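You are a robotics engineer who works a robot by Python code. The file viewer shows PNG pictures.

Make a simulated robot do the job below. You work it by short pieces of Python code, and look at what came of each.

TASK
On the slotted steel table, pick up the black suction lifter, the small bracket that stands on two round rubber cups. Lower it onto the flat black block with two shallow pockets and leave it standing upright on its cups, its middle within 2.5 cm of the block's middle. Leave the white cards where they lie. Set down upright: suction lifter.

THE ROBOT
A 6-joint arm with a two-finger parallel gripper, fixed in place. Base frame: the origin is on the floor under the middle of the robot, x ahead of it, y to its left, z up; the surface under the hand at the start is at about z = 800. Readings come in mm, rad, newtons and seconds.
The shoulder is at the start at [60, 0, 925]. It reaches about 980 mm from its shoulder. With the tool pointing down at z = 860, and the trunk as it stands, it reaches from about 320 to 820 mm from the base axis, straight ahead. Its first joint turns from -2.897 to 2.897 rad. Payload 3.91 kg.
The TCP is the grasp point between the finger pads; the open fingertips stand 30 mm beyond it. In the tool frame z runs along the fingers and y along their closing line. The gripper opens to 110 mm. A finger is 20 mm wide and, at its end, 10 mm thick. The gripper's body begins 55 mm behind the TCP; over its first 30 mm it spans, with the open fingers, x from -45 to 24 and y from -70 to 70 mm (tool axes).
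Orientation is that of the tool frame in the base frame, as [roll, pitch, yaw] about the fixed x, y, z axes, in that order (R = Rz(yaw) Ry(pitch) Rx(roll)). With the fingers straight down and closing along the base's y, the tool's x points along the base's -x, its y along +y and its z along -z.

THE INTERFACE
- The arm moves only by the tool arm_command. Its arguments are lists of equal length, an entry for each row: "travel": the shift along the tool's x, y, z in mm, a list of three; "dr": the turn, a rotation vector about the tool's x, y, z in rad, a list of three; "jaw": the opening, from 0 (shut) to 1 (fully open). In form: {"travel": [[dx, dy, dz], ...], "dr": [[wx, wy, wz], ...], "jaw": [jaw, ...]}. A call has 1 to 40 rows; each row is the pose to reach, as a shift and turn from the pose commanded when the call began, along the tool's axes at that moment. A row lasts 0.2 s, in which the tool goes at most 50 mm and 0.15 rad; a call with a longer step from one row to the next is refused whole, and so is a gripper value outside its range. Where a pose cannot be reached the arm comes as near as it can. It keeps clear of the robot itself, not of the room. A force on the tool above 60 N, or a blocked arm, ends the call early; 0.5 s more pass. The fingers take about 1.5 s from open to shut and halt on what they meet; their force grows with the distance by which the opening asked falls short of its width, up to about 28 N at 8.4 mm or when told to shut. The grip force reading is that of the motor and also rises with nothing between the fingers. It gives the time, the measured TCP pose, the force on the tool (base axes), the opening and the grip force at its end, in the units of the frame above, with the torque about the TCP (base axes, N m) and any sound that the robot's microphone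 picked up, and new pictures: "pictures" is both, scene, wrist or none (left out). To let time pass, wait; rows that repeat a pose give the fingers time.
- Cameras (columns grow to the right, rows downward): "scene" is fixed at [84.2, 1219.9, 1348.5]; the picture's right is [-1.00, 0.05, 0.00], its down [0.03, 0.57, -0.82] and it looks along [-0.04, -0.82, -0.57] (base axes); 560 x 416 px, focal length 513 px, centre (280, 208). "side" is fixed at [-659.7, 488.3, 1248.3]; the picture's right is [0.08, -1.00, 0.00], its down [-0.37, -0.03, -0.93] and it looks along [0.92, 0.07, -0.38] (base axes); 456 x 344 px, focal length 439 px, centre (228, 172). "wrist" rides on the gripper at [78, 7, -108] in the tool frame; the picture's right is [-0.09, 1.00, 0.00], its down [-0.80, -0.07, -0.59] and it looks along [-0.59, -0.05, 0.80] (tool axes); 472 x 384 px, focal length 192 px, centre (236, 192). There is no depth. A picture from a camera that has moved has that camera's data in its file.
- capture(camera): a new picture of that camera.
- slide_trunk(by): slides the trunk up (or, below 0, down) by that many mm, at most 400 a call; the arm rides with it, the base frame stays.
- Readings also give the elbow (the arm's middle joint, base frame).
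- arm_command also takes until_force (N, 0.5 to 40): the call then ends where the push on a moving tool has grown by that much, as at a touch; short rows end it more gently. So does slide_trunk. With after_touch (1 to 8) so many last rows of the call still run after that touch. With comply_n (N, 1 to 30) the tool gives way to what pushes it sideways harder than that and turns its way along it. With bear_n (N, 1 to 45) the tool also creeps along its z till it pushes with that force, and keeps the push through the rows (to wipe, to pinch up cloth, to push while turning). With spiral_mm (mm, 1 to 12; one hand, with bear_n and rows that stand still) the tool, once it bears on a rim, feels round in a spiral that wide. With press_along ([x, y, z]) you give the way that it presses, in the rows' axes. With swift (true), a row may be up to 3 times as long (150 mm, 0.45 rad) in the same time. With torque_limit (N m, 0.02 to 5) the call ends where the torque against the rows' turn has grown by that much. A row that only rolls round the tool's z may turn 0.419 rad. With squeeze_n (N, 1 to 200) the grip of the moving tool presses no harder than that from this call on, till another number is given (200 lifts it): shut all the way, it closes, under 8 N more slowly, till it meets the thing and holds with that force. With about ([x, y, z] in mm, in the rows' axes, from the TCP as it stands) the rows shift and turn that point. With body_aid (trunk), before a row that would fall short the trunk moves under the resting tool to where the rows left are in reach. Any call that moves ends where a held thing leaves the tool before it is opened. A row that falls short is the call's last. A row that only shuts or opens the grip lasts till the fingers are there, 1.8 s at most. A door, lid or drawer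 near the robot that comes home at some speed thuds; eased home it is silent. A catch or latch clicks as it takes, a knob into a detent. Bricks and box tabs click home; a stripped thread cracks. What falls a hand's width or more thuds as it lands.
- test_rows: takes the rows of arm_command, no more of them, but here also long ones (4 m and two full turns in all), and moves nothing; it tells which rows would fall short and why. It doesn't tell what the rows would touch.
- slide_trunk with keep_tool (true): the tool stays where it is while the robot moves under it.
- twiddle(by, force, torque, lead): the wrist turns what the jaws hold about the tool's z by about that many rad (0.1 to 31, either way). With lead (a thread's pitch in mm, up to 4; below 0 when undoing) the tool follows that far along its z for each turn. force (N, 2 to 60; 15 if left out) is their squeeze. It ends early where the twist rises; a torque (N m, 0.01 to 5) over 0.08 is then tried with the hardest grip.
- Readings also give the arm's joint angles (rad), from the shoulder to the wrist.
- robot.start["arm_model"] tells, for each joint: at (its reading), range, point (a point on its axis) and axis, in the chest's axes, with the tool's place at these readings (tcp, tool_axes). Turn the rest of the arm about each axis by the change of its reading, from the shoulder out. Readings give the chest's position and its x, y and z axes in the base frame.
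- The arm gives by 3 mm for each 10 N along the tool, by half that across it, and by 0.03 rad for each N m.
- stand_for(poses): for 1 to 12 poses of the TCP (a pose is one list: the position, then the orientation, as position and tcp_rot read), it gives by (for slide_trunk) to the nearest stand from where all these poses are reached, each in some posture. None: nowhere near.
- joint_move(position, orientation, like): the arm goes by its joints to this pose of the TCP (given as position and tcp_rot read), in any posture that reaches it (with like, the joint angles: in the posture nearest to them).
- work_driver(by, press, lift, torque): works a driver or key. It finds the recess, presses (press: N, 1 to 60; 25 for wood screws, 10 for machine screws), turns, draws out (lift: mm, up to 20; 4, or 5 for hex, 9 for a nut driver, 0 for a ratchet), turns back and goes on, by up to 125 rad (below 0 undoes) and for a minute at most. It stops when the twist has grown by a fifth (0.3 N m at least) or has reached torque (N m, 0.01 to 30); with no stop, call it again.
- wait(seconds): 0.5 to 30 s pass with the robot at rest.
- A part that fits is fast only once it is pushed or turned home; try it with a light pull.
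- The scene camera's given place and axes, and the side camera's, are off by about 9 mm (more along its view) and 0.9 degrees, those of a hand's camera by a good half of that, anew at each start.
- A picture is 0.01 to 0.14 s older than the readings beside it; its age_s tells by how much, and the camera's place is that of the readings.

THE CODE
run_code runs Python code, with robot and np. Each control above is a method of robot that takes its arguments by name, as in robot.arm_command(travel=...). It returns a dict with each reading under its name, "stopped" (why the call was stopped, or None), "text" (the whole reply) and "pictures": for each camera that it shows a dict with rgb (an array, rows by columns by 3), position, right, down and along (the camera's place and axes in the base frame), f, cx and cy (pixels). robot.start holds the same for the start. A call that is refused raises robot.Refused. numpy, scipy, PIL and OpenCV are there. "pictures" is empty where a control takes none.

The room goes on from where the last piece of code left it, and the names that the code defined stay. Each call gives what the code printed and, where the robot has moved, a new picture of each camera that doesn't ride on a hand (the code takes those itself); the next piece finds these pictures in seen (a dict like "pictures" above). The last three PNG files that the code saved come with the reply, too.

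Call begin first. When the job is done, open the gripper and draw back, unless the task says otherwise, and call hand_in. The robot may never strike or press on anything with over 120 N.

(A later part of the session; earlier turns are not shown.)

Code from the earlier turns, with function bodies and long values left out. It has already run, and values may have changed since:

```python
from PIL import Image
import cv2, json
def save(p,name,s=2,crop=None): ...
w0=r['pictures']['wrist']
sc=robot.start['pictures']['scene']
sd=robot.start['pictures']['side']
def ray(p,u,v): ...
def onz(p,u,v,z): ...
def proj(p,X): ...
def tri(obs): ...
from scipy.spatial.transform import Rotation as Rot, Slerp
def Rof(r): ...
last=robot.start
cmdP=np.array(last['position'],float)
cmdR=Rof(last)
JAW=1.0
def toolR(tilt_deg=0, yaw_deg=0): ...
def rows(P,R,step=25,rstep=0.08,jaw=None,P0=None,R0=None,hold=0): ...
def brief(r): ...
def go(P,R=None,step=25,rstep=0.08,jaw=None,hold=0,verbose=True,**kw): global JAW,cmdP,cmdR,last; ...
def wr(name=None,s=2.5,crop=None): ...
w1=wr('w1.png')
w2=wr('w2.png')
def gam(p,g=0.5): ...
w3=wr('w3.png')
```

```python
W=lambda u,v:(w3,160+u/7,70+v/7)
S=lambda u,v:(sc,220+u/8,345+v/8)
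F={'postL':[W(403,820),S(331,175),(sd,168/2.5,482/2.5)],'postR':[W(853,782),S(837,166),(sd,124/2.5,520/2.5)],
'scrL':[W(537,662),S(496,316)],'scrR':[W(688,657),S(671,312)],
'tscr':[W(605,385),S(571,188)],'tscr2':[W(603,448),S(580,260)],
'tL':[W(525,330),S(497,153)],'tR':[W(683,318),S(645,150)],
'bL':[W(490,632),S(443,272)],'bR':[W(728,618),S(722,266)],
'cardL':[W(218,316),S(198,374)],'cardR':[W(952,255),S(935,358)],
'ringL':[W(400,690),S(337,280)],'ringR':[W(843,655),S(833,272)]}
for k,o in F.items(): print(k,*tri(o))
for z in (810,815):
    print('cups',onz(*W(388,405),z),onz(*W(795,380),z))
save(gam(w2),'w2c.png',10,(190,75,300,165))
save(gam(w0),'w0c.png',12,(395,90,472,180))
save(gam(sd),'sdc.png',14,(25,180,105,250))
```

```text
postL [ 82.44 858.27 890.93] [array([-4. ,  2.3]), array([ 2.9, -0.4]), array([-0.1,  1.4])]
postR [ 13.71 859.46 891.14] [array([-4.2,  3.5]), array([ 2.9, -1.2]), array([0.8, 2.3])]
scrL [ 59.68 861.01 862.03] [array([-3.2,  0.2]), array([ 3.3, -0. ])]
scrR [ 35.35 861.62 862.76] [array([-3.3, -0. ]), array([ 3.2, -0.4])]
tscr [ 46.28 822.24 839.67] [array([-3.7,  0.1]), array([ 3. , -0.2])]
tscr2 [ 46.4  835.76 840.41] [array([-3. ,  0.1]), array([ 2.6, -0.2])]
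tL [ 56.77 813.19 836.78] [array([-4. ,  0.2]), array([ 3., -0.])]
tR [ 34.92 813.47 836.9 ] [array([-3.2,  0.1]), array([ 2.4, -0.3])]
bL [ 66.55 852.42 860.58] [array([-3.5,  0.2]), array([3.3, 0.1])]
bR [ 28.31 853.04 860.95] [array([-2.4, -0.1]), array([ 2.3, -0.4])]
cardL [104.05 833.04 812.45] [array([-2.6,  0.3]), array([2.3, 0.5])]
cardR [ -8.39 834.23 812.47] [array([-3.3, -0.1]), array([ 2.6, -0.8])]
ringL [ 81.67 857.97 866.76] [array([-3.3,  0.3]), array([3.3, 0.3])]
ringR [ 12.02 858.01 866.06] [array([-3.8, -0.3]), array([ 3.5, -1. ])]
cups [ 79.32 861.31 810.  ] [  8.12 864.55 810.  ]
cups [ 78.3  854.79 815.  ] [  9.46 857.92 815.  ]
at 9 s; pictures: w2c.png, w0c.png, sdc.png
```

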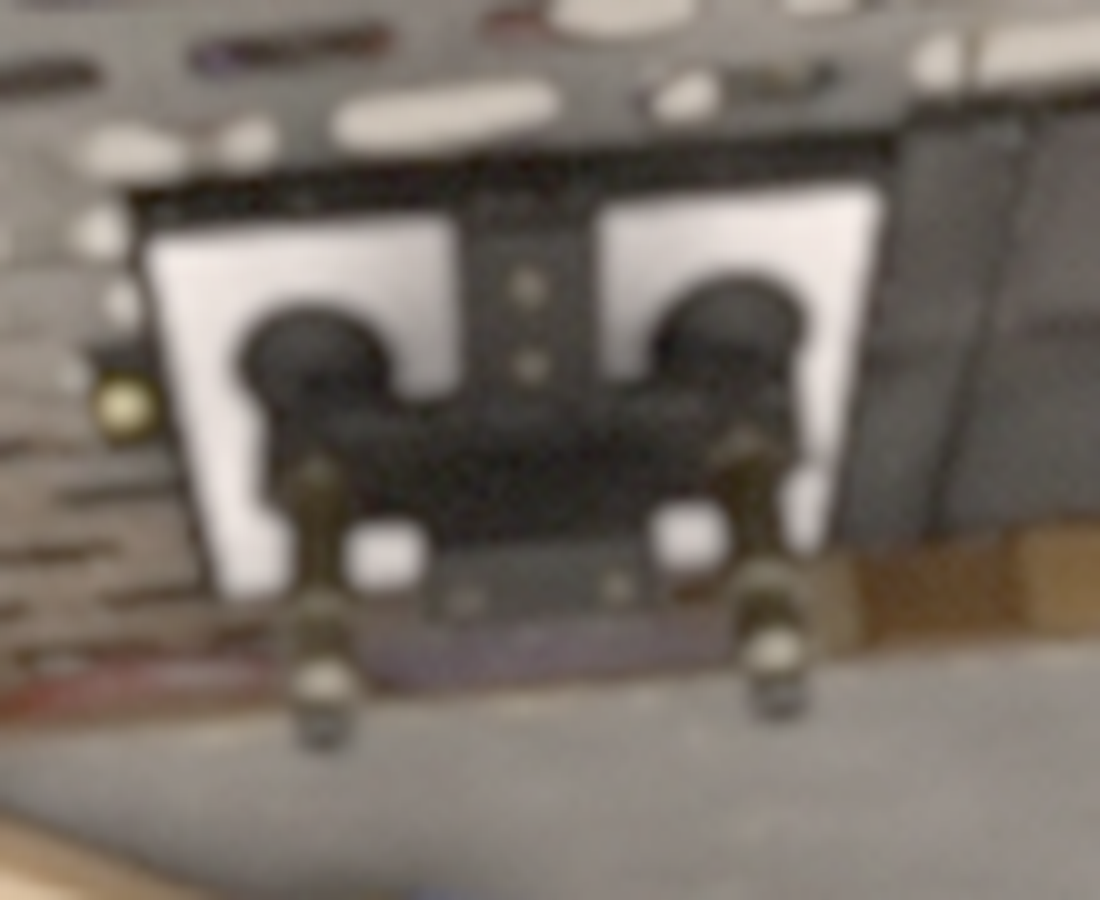

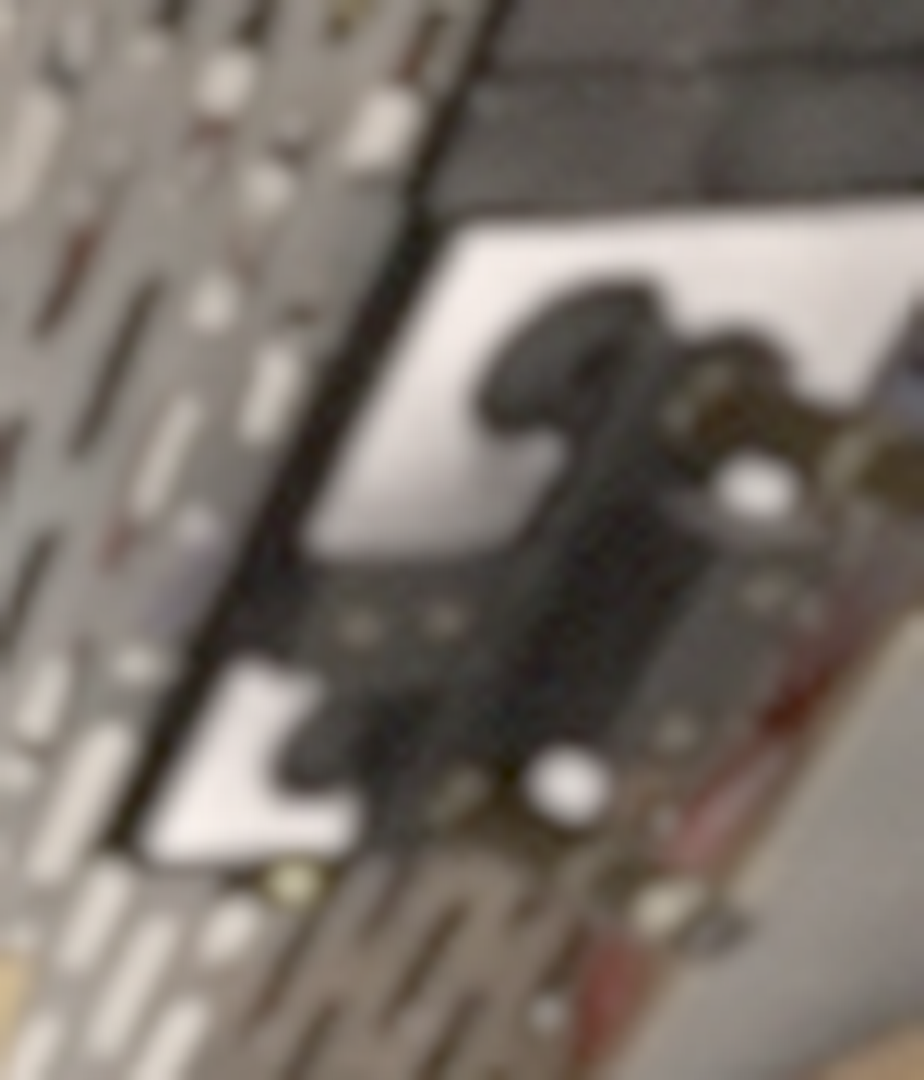

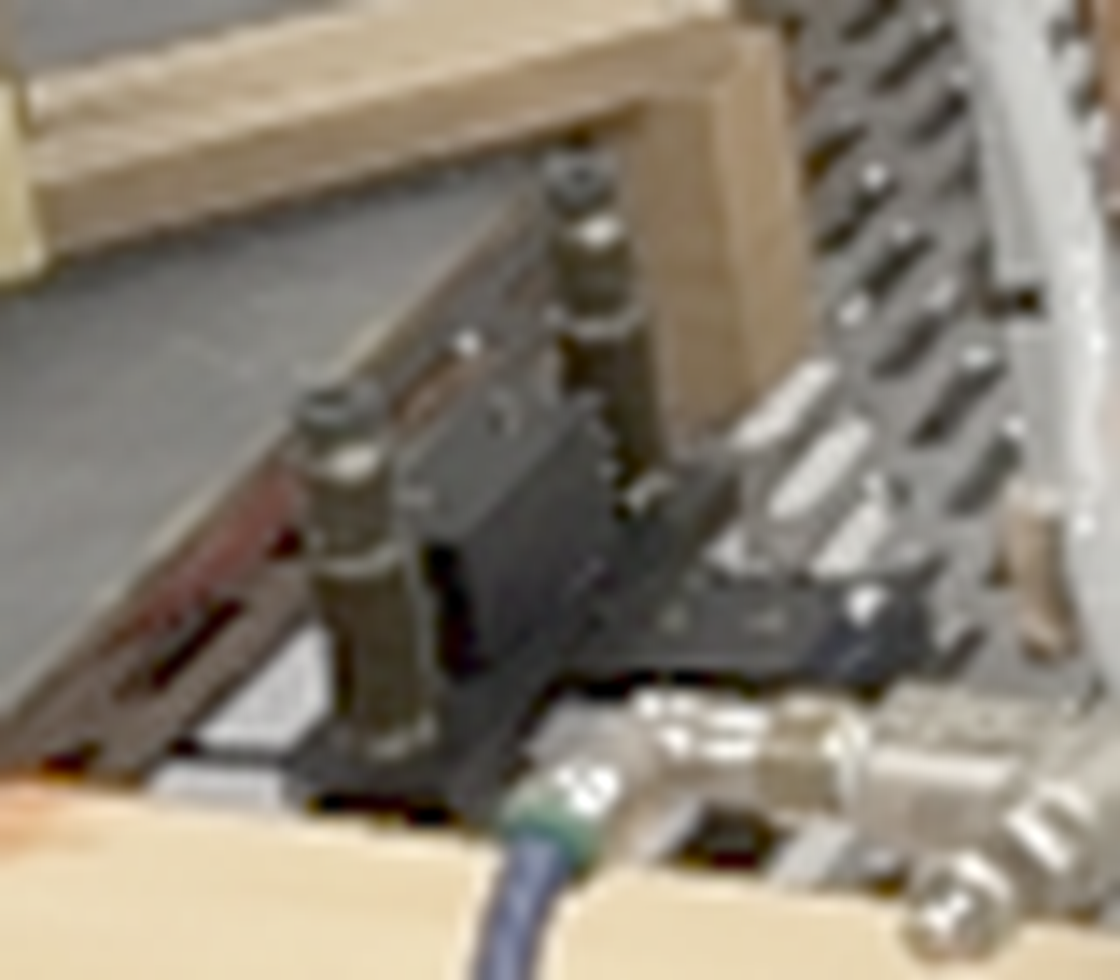

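```python
def pose(P,R): return list(map(float,P))+Rot.from_matrix(R).as_euler('xyz').tolist()
for t in [35,38,40,42,45,50]:
    print(t,robot.test_rows(**rows([46,849,870],toolR(t)))['text'],'|',robot.test_rows(**rows([46,849,900],toolR(t)))['text'])
for t in [40,45]:
    print(t,robot.test_rows(**rows([96,490,865],toolR(t,34.5)))['text'])
scs=[(seen['scene'],seen['side'],dict(last))]
go([55,700,990],toolR(20))
go([80,540,900],toolR(0,0))
w4=wr('w4.png'); save(gam(w4),'w4c.png',5,(130,20,350,200))
```

```text
35 every row is in reach | every row is in reach
38 every row is in reach | every row is in reach
40 every row is in reach | every row is in reach
42 every row is in reach | every row is in reach
45 every row is in reach | every row is in reach
50 every row is in reach | every row is in reach
40 every row is in reach
45 every row is in reach
t: 10.4
position: [53.6, 701.9, 988.2]
tcp_rot: [3.14, 0.35, -1.572]
wrist_force: [-0.5, 0.6, 0.3]
torque: [0.01, 0.02, 0.01]
width: 109.8
grip_force: 0.1
joint angles: [-1.581, 0.616, 0.0, 1.185, -0.002, 0.991, 0.01]
elbow: [55.6, 263.5, 1228.1]
joints allow a turn about the tool's z of: [2.967, -2.967]
trunk travel left (down, up): [-350.0, 260.0]
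chest position: [0.2, 1.0, 925.0]
chest axes: [[1.0, 0.0, 0.0], [0.0, 1.0, -0.0001], [0.0, 0.0001, 1.0]]
t: 12.4
position: [76.7, 541.0, 899.2]
tcp_rot: [3.139, 0.004, -1.571]
wrist_force: [-0.3, -0.6, 0.3]
torque: [0.0, 0.02, -0.03]
width: 109.8
grip_force: 0.0
joint angles: [-1.536, 0.447, 0.0, 1.684, 0.005, 1.005, -0.037]
elbow: [63.1, 207.7, 1270.1]
joints allow a turn about the tool's z of: [2.967, -2.967]
trunk travel left (down, up): [-350.0, 260.0]
chest position: [0.1, 1.0, 925.0]
chest axes: [[1.0, 0.0, 0.0001], [0.0, 1.0, 0.0], [-0.0001, 0.0, 1.0]]
at 12 s; pictures: scene, side, w4.png, w4c.png
```

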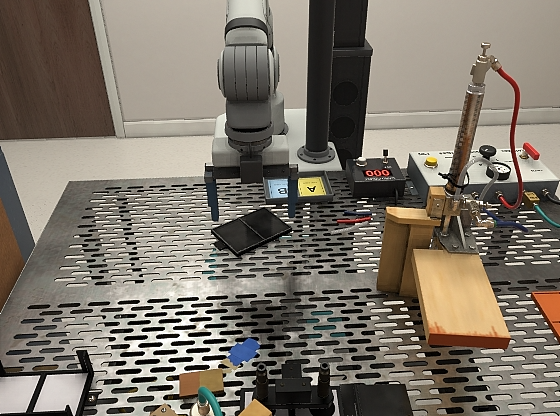

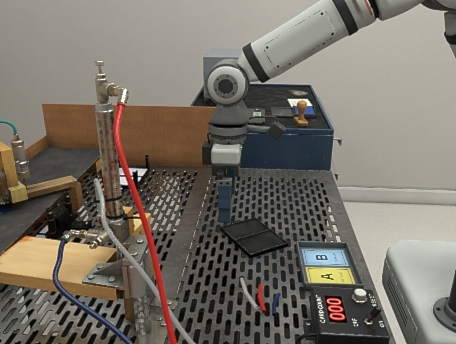

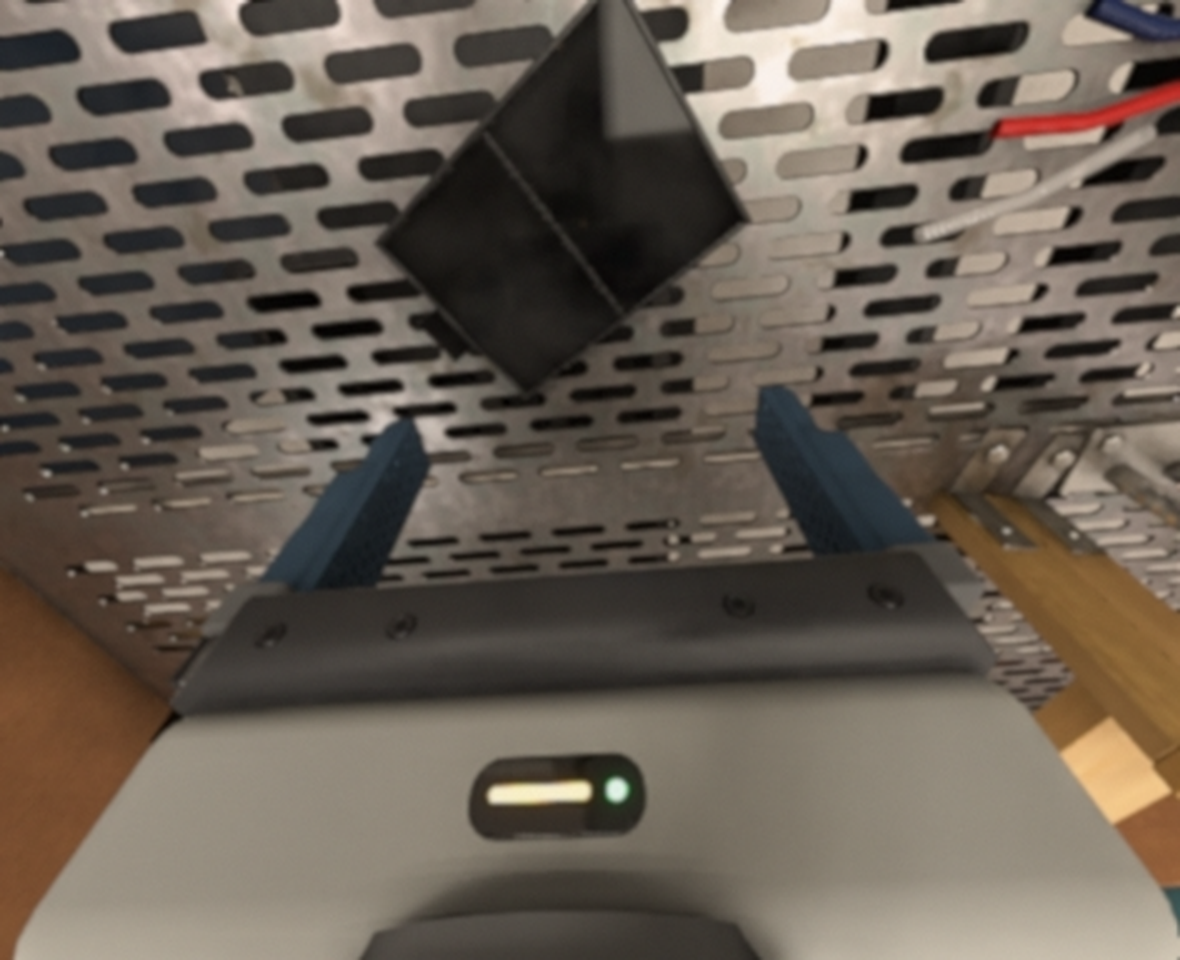

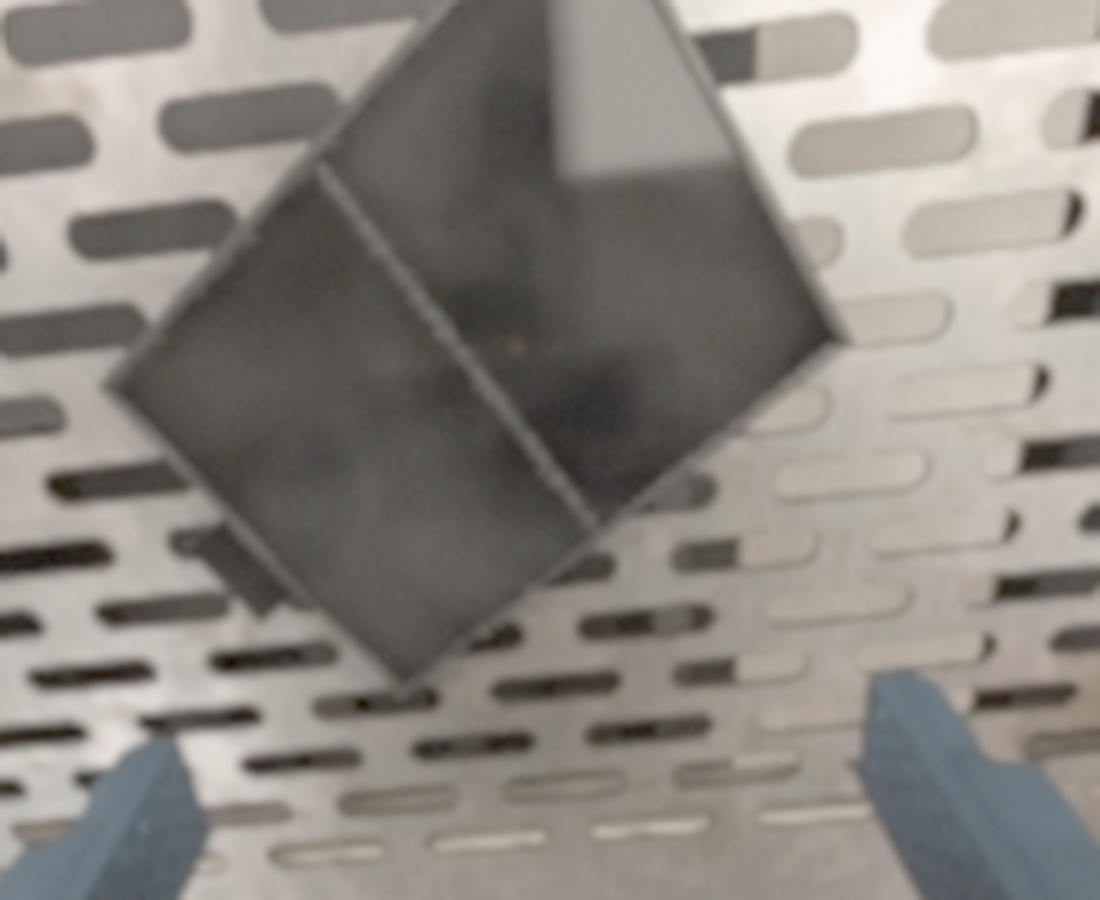

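```python
scs.append((seen['scene'],seen['side'],dict(last)))
go([95,495,890],toolR(0,80),verbose=False); brief(last)
w5=wr(); save(gam(w5),'w5c.png',5,(130,0,350,200))
go([95,495,900],toolR(0,34.5),verbose=False); brief(last)
w6=wr(); save(gam(w6),'w6c.png',5,(130,0,350,200))
go([98,490,890],toolR(38,34.5),verbose=False); brief(last)
w7=wr(); save(gam(w7),'w7c.png',5,(130,0,350,200))
```

```text
{'stopped': None, 't': 16.5, 'position': [93.5, 496.7, 890.7], 'tcp_rot': [-3.14, 0.004, -0.17], 'wrist_force': [-0.8, -0.5, -0.1], 'torque': [0.0, -0.01, 0.03], 'width': 109.8, 'grip_force': 0.0, 'joint angles': [-1.501, 0.361, 0.0, 1.85, 0.003, 0.929, -1.473], 'elbow': [72.1, 176.5, 1286.0], 'chest position': [0.2, 1.1, 925.0]}
{'stopped': None, 't': 18.9, 'position': [92.5, 495.8, 899.5], 'tcp_rot': [-3.14, 0.002, -0.974], 'wrist_force': [0.1, -0.1, 0.0], 'torque': [0.0, -0.01, 0.0], 'width': 109.8, 'grip_force': 0.0, 'joint angles': [-1.504, 0.349, 0.0, 1.838, -0.002, 0.953, -0.663], 'elbow': [70.2, 173.7, 1287.3], 'chest position': [0.1, 1.0, 925.0]}
{'stopped': None, 't': 21.1, 'position': [97.0, 490.4, 887.9], 'tcp_rot': [-3.139, 0.659, -0.965], 'wrist_force': [0.0, -0.1, 0.4], 'torque': [0.01, 0.01, 0.0], 'width': 109.8, 'grip_force': 0.0, 'joint angles': [-1.302, 0.236, 0.0, 2.19, 1.129, 0.545, -1.822], 'elbow': [93.8, 127.2, 1303.8], 'chest position': [0.3, 1.0, 925.1]}
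at 21 s; pictures: scene, side, w5c.png, w6c.png, w7c.png
```

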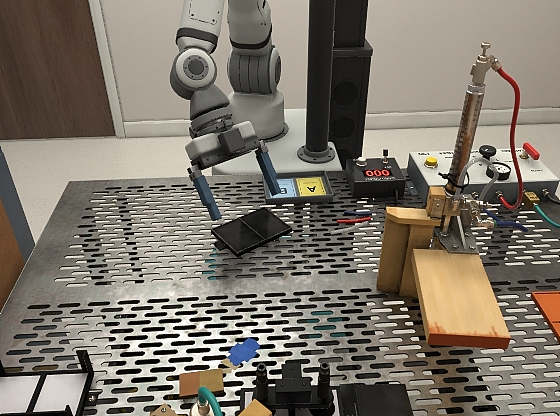

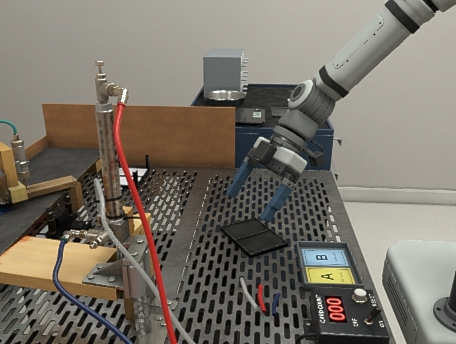

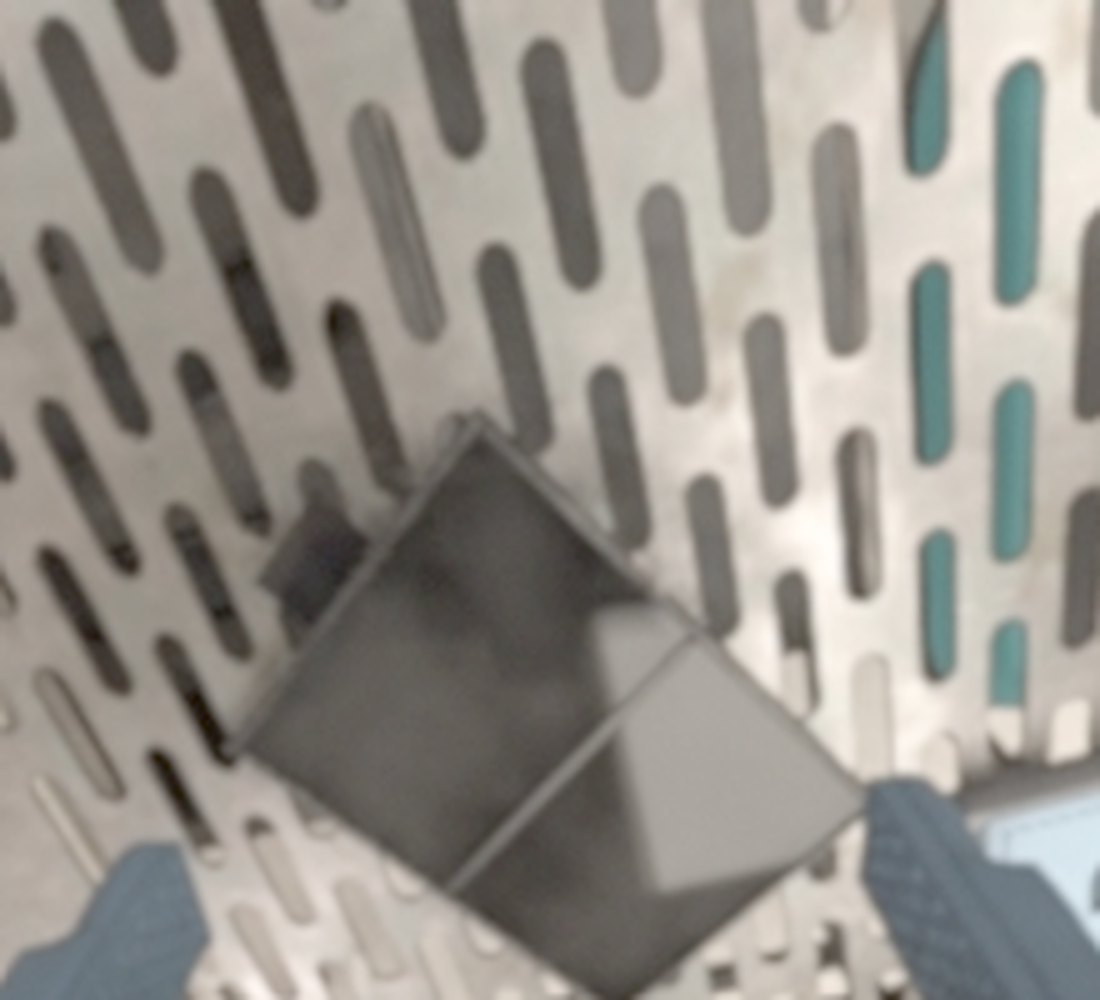

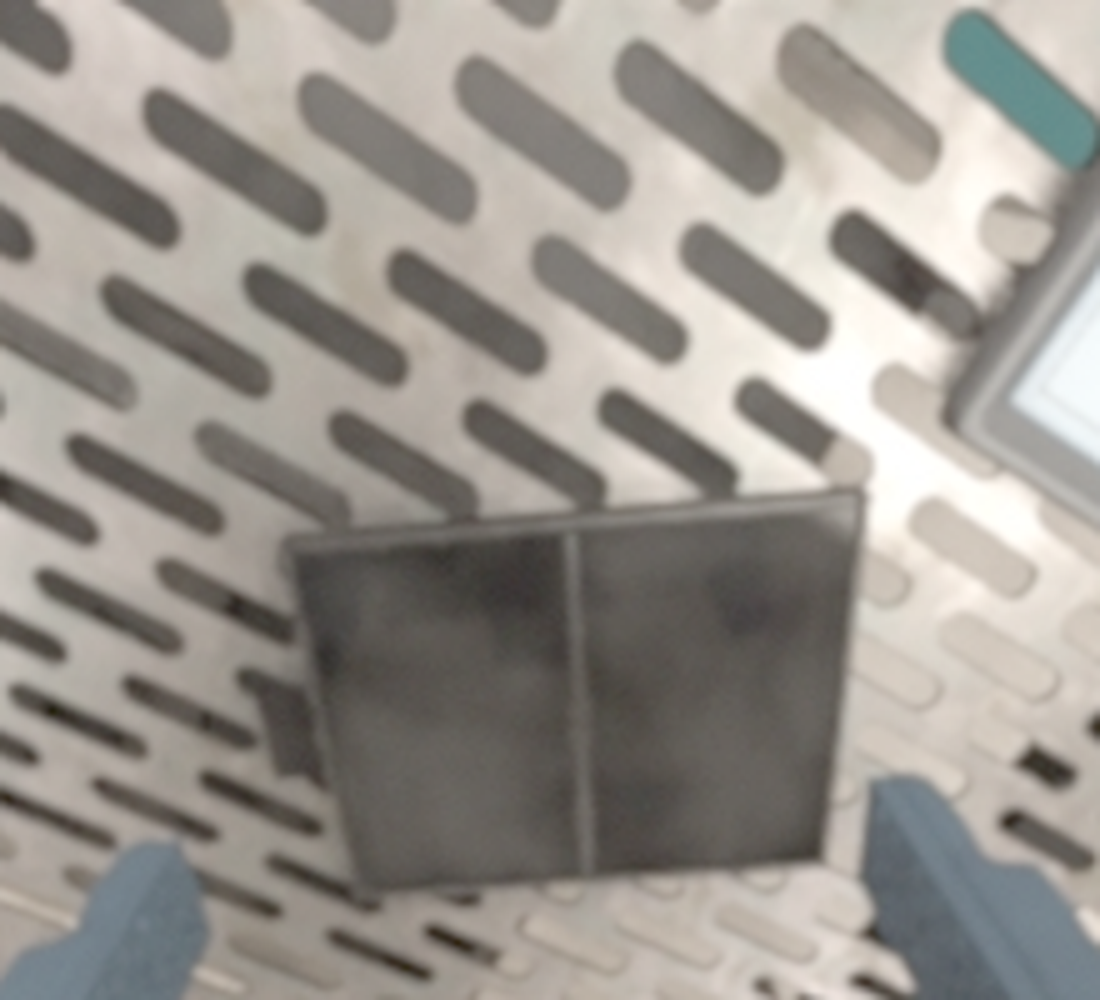

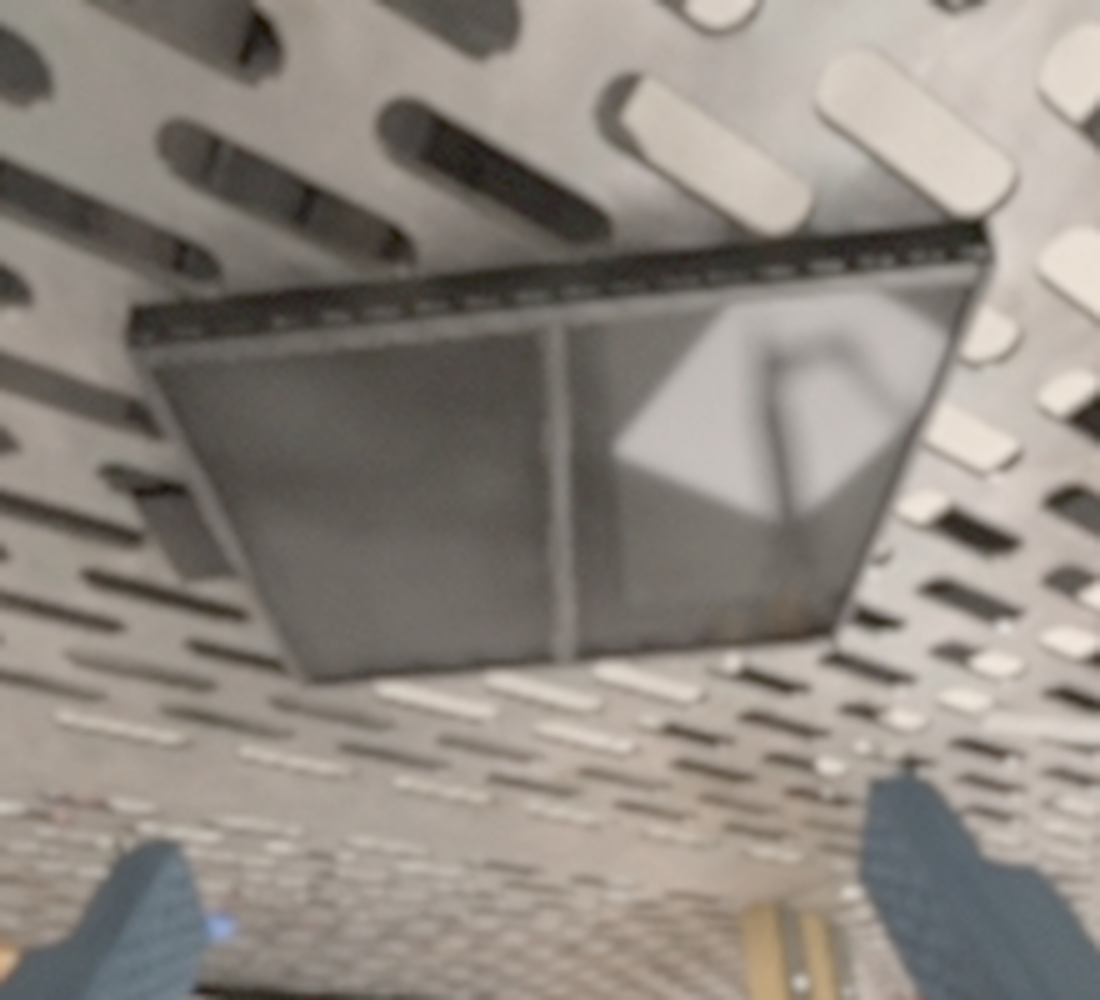

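```python
from scipy.optimize import least_squares
scs.append((seen['scene'],seen['side'],dict(last)))
def C(p,x0,y0,s): return lambda u,v:(p,x0+u/s,y0+v/s)
c4=C(w4,130,20,5);c5=C(w5,130,0,5);c6=C(w6,130,0,5);c7=C(w7,130,0,5);c1=C(w1,0,0,2.5);c0=C(w0,0,0,2.5)
c2=C(w2,190,75,10);c0c=C(w0,395,90,12);cs=C(sc,0,0,2.5);cd=C(sd,0,0,2.5);cdc=C(sd,25,180,14)
G={'A':[c4(102,385),c5(476,412),c6(283,542),c7(128,348),c1(470,281),c0(655,473),cs(529,577),cd(640,545)],
'B':[c6(863,492),c7(994,256),c1(577,175),c0(583,402),cs(662,519),cd(719,607)],
'C':[c4(850,340),c6(826,860),c7(838,638),c1(640,268),c0(655,348),cs(729,570),cd(627,638)],
'D':[c4(402,693),c5(222,748),c6(358,897),c7(303,685),c1(539,358),c0(721,433),cs(597,636),cd(553,570)],
'dn':[c4(318,165),c5(697,637),c6(570,530),c7(555,322)],'df':[c4(597,527),c5(452,890),c6(588,872),c7(566,660)],
'ys':[c2(125,405),c0c(295,885),W(205,432)],
'tscr':[W(605,385),S(571,188),c2(527,287),c0c(360,627),cdc(765,618)],
'tscr2':[W(603,448),S(580,260),c2(531,366),c0c(443,620),cdc(675,615)],
'scrL':[W(537,662),S(496,316),c2(465,598),c0c(677,735),cdc(503,412)],
'scrR':[W(688,657),S(671,312),c2(616,586),c0c(762,592),cdc(415,495)],
'cardL':[W(218,316),S(198,374),c2(148,240),c0c(138,862)],'cardR':[W(952,255),S(935,358),c2(880,187),c0c(460,228)],
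'postL':[W(403,820),S(331,175),cdc(578,177),c2(325,738),c0c(718,932)],'postR':[W(853,782),S(837,166),cdc(338,403),c2(779,705)],
}
def kind(p): return 0 if p['f']<300 else (1 if p['f']>480 else 2)
def corr(p,e):
    M=np.c_[p['right'],p['down'],p['along']]; U,_,Vt=np.linalg.svd(M);M=U@Vt
    M2=M@Rot.from_rotvec(e[3:6]).as_matrix()
    q=dict(p);q.update(position=np.array(p['position'])+M@e[:3],right=M2[:,0],down=M2[:,1],along=M2[:,2]);return q
def bundle(G):
    names=list(G); X0=np.array([tri(G[n])[0] for n in names])
    def res(x):
        E=x[:18].reshape(3,6);X=x[18:].reshape(-1,3);r=[]
        for n,Xi in zip(names,X):
            for p,u,v in G[n]: r+=list((proj(corr(p,E[kind(p)]),Xi)-[u,v])/0.5)
        r+=list(E[0,:3]/4)+list(E[0,3:]/0.007)+list(E[1:,:3].ravel()/8)+list(E[1:,3:].ravel()/0.012)
        return np.array(r)
    s=least_squares(res,np.r_[np.zeros(18),X0.ravel()],loss='soft_l1',x_scale=np.r_[np.tile([1,1,1,.003,.003,.003],3),np.ones(X0.size)])
    E=s.x[:18].reshape(3,6);X=dict(zip(names,s.x[18:].reshape(-1,3)))
    print('rms px',np.sqrt(np.mean(s.fun[:-18]**2))*0.5); print(E[:,:3],np.degrees(E[:,3:]))
    for n in names: print(n,X[n],np.abs([proj(corr(p,E[kind(p)]),X[n])-[u,v] for p,u,v in G[n]]).max().round(1))
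    return E,X
E,X=bundle(G)
K=lambda p:corr(p,E[kind(p)])
ctr=(X['A']+X['B']+X['C']+X['D'])/4; ax=(X['A']-X['B']+X['D']-X['C'])/2; sh=(X['D']-X['A']+X['C']-X['B'])/2
print(ctr,np.linalg.norm(ax),np.degrees(np.arctan2(ax[1],ax[0])),np.linalg.norm(sh),np.degrees(np.arctan2(sh[1],sh[0])))
for k in ['tL','tR','bL','bR','ringL','ringR']:
    print(k,*tri([(K(p),u,v) for p,u,v in F[k]]))
```

```text
rms px 0.4600181206320257
[[ 2.23 -2.23 -3.27]
 [ 9.11 -0.33  6.62]
 [ 5.19  3.58  1.41]] [[ 0.15 -0.34  0.38]
 [ 0.28  0.24  0.88]
 [-0.28  0.05 -0.25]]
A [153.07 488.61 808.45] 1.5
B [ 58.38 425.84 808.42] 0.9
C [ 12.84 493.69 808.95] 1.4
D [107.19 558.15 808.17] 1.6
dn [104.32 458.52 809.42] 0.6
df [ 60.86 523.81 809.33] 0.9
ys [111.14 861.26 807.16] 0.5
tscr [ 40.76 816.42 839.99] 0.2
tscr2 [ 40.96 829.72 840.47] 0.6
scrL [ 54.2  854.77 861.97] 0.4
scrR [ 30.2  855.76 862.09] 0.6
cardL [ 98.06 825.01 813.04] 1.0
cardR [-13.7  829.54 811.88] 0.7
postL [ 75.93 850.44 888.39] 0.4
postR [  7.85 852.98 887.55] 0.4
[ 82.87 491.57 808.49] 113.93336104499579 33.941773058493034 82.5128107378787 123.6366828149713
tL [ 51.12 807.13 837.29] [array([-0.2,  0. ]), array([ 0.1, -0. ])]
tR [ 29.46 808.15 837.16] [array([ 0.7, -0. ]), array([-0.5,  0.1])]
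bL [ 61.12 845.75 860.52] [array([-0.2,  0. ]), array([0.2, 0. ])]
bR [ 23.19 847.9  860.77] [array([1., 0.]), array([-0.9,  0.2])]
ringL [ 76.08 850.66 866.61] [array([-0.1,  0. ]), array([0.1, 0. ])]
ringR [  6.99 853.55 865.8 ] [array([-0.4, -0. ]), array([ 0.3, -0.1])]
at 21 s; pictures: none, as the robot has not moved
```

```python
def overlay(p,segs,name,s,crop,g=0.6,pts=()):
    a=gam(p,g)[crop[1]:crop[3],crop[0]:crop[2]]
    im=np.array(Image.fromarray(a).resize((int(a.shape[1]*s),int(a.shape[0]*s)),Image.LANCZOS))
    q=K(p);f=lambda X:tuple(int(round(c)) for c in (proj(q,X)-crop[:2])*s)
    for A,B in segs: cv2.line(im,f(A),f(B),(255,0,0),1,cv2.LINE_AA)
    for A in pts: cv2.circle(im,f(A),4,(0,255,0),1,cv2.LINE_AA)
    Image.fromarray(im).save(name)
def fsegs(r):
    P=np.array(r['position']);R=Rof(r);h=r['width']/2;s=[]
    for sg in (1,-1):
        c=[[10,sg*h,30],[-10,sg*h,30],[-10,sg*(h+10),30],[10,sg*(h+10),30]]
        for i in range(4):
            s.append((P+R@c[i],P+R@c[(i+1)%4])); s.append((P+R@c[i],P+R@(np.array(c[i])-[0,0,50])))
    return s
overlay(w7,fsegs(last),'o1.png',4,(110,120,380,250))
go([60,600,950],toolR(30,10),verbose=False)
go([41.7,790,930],toolR(38,-2.2),verbose=False); brief(last)
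p=robot.capture(camera='scene')['pictures']['scene']
overlay(p,fsegs(last),'o2.png',6,(200,250,380,416),pts=[X['postL'],X['postR']])
w8=wr(); overlay(w8,fsegs(last),'o3.png',5,(130,70,350,230),pts=[X[k] for k in ['postL','postR','scrL','scrR','tscr','tscr2','ys','cardL','cardR']])
```

```text
{'stopped': None, 't': 24.7, 'position': [39.3, 792.4, 929.6], 'tcp_rot': [3.141, 0.664, -1.606], 'wrist_force': [0.4, -0.3, -0.2], 'torque': [0.01, 0.01, 0.0], 'width': 109.8, 'grip_force': 0.1, 'joint angles': [-1.609, 0.77, 0.0, 1.161, -0.089, 0.548, 0.134], 'elbow': [47.0, 306.9, 1187.2], 'chest position': [0.2, 0.7, 925.1]}
at 25 s; pictures: scene, side, o1.png, o2.png, o3.png
```

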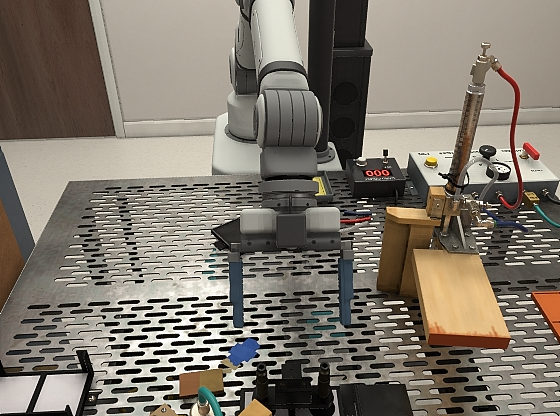

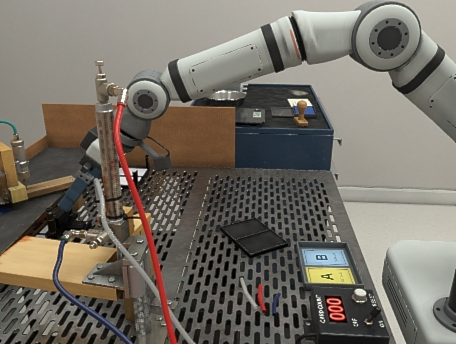

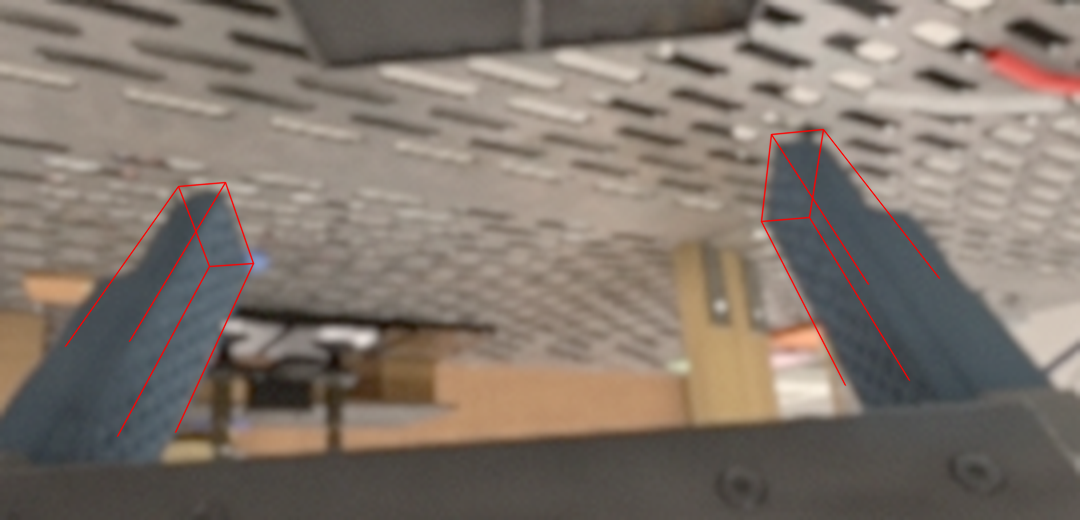

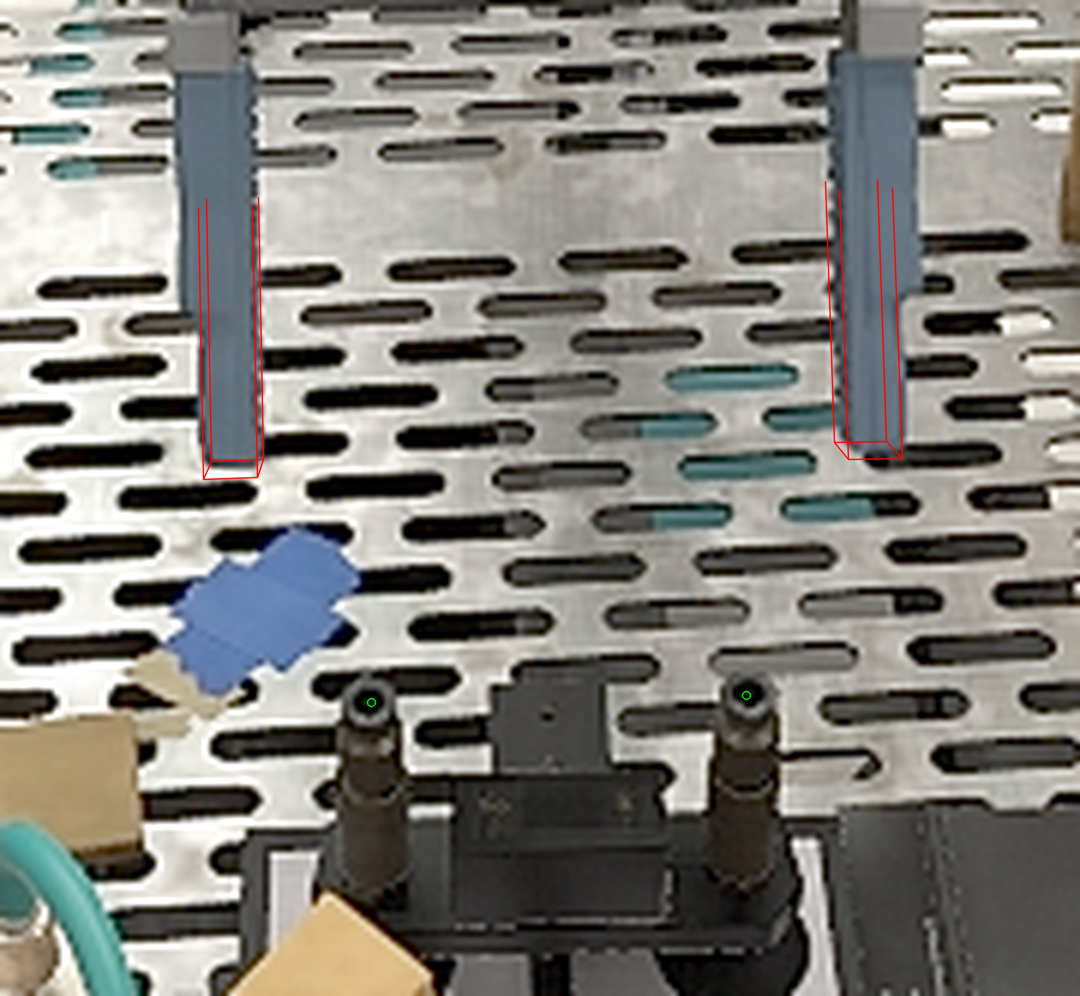

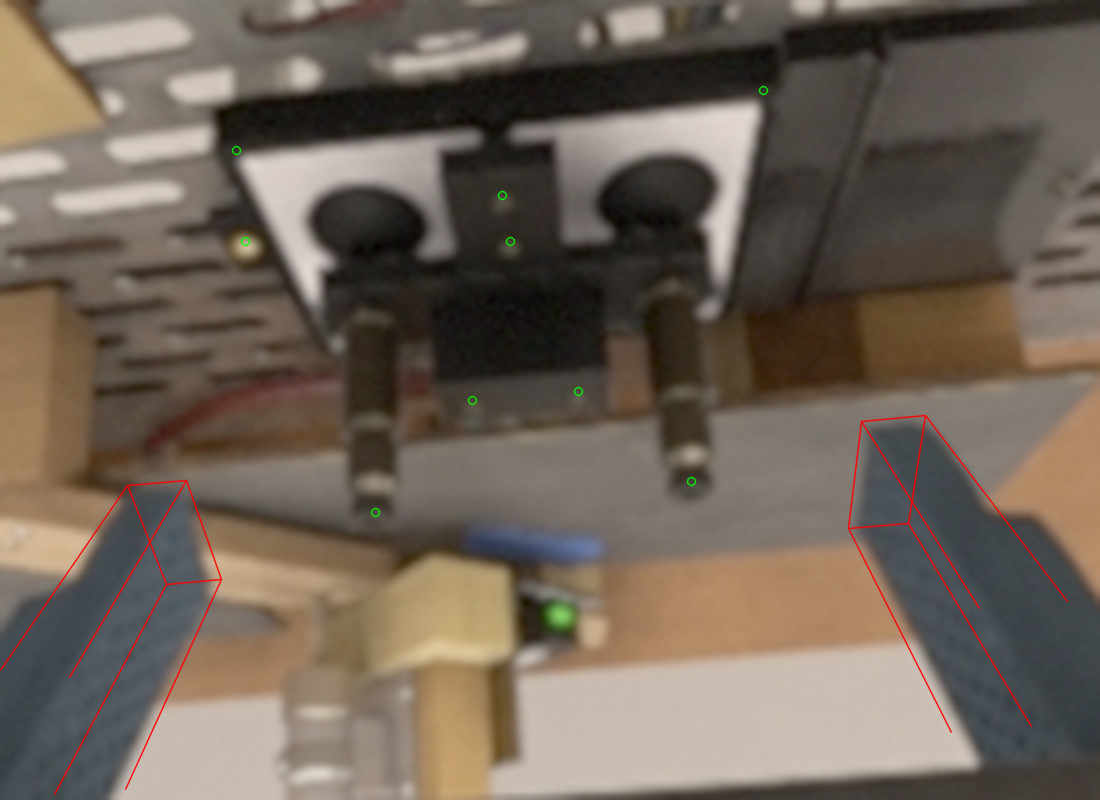

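```python
def mv(P,R=None,**kw):
    # move by (target - measured) so that steady offsets are taken out
    global cmdP,cmdR
    if R is None: R=Rof(last)
    cmdP=np.array(last['position'],float);cmdR=Rof(last)
    kw.setdefault('verbose',False)
    r=go(P,R,**kw);brief(r);return r
Rg=toolR(38,-2.2)
mv([41.2,827,893],Rg,step=15)
mv([41.4,843,874],Rg,step=5,until_force=5)
w9=wr(); save(gam(w9,0.6),'w9.png',5,(130,90,350,250))
p=robot.capture(camera='scene')['pictures']['scene']; save(gam(p,0.6),'s9.png',6,(200,300,380,416))
p=robot.capture(camera='side')['pictures']['side']; save(gam(p,0.6),'d9.png',10,(15,160,125,255))
```

```text
{'stopped': None, 't': 25.9, 'position': [41.4, 825.0, 893.2], 'tcp_rot': [3.141, 0.667, -1.614], 'wrist_force': [-0.5, -0.4, 0.6], 'torque': [0.03, -0.03, 0.01], 'width': 109.8, 'grip_force': 0.1, 'joint angles': [-1.606, 0.904, 0.0, 1.011, -0.091, 0.565, 0.138], 'elbow': [47.5, 335.7, 1143.1], 'chest position': [0.1, 0.8, 925.1]}
{'stopped': None, 't': 27.6, 'position': [41.9, 843.1, 872.8], 'tcp_rot': [3.141, 0.665, -1.607], 'wrist_force': [-0.7, -0.2, 0.5], 'torque': [0.01, -0.02, 0.0], 'width': 109.8, 'grip_force': 0.0, 'joint angles': [-1.602, 0.983, 0.0, 0.908, -0.075, 0.588, 0.115], 'elbow': [50.9, 353.5, 1113.8], 'chest position': [0.1, 0.9, 925.1]}
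at 28 s; pictures: scene, side, w9.png, s9.png, d9.png
```

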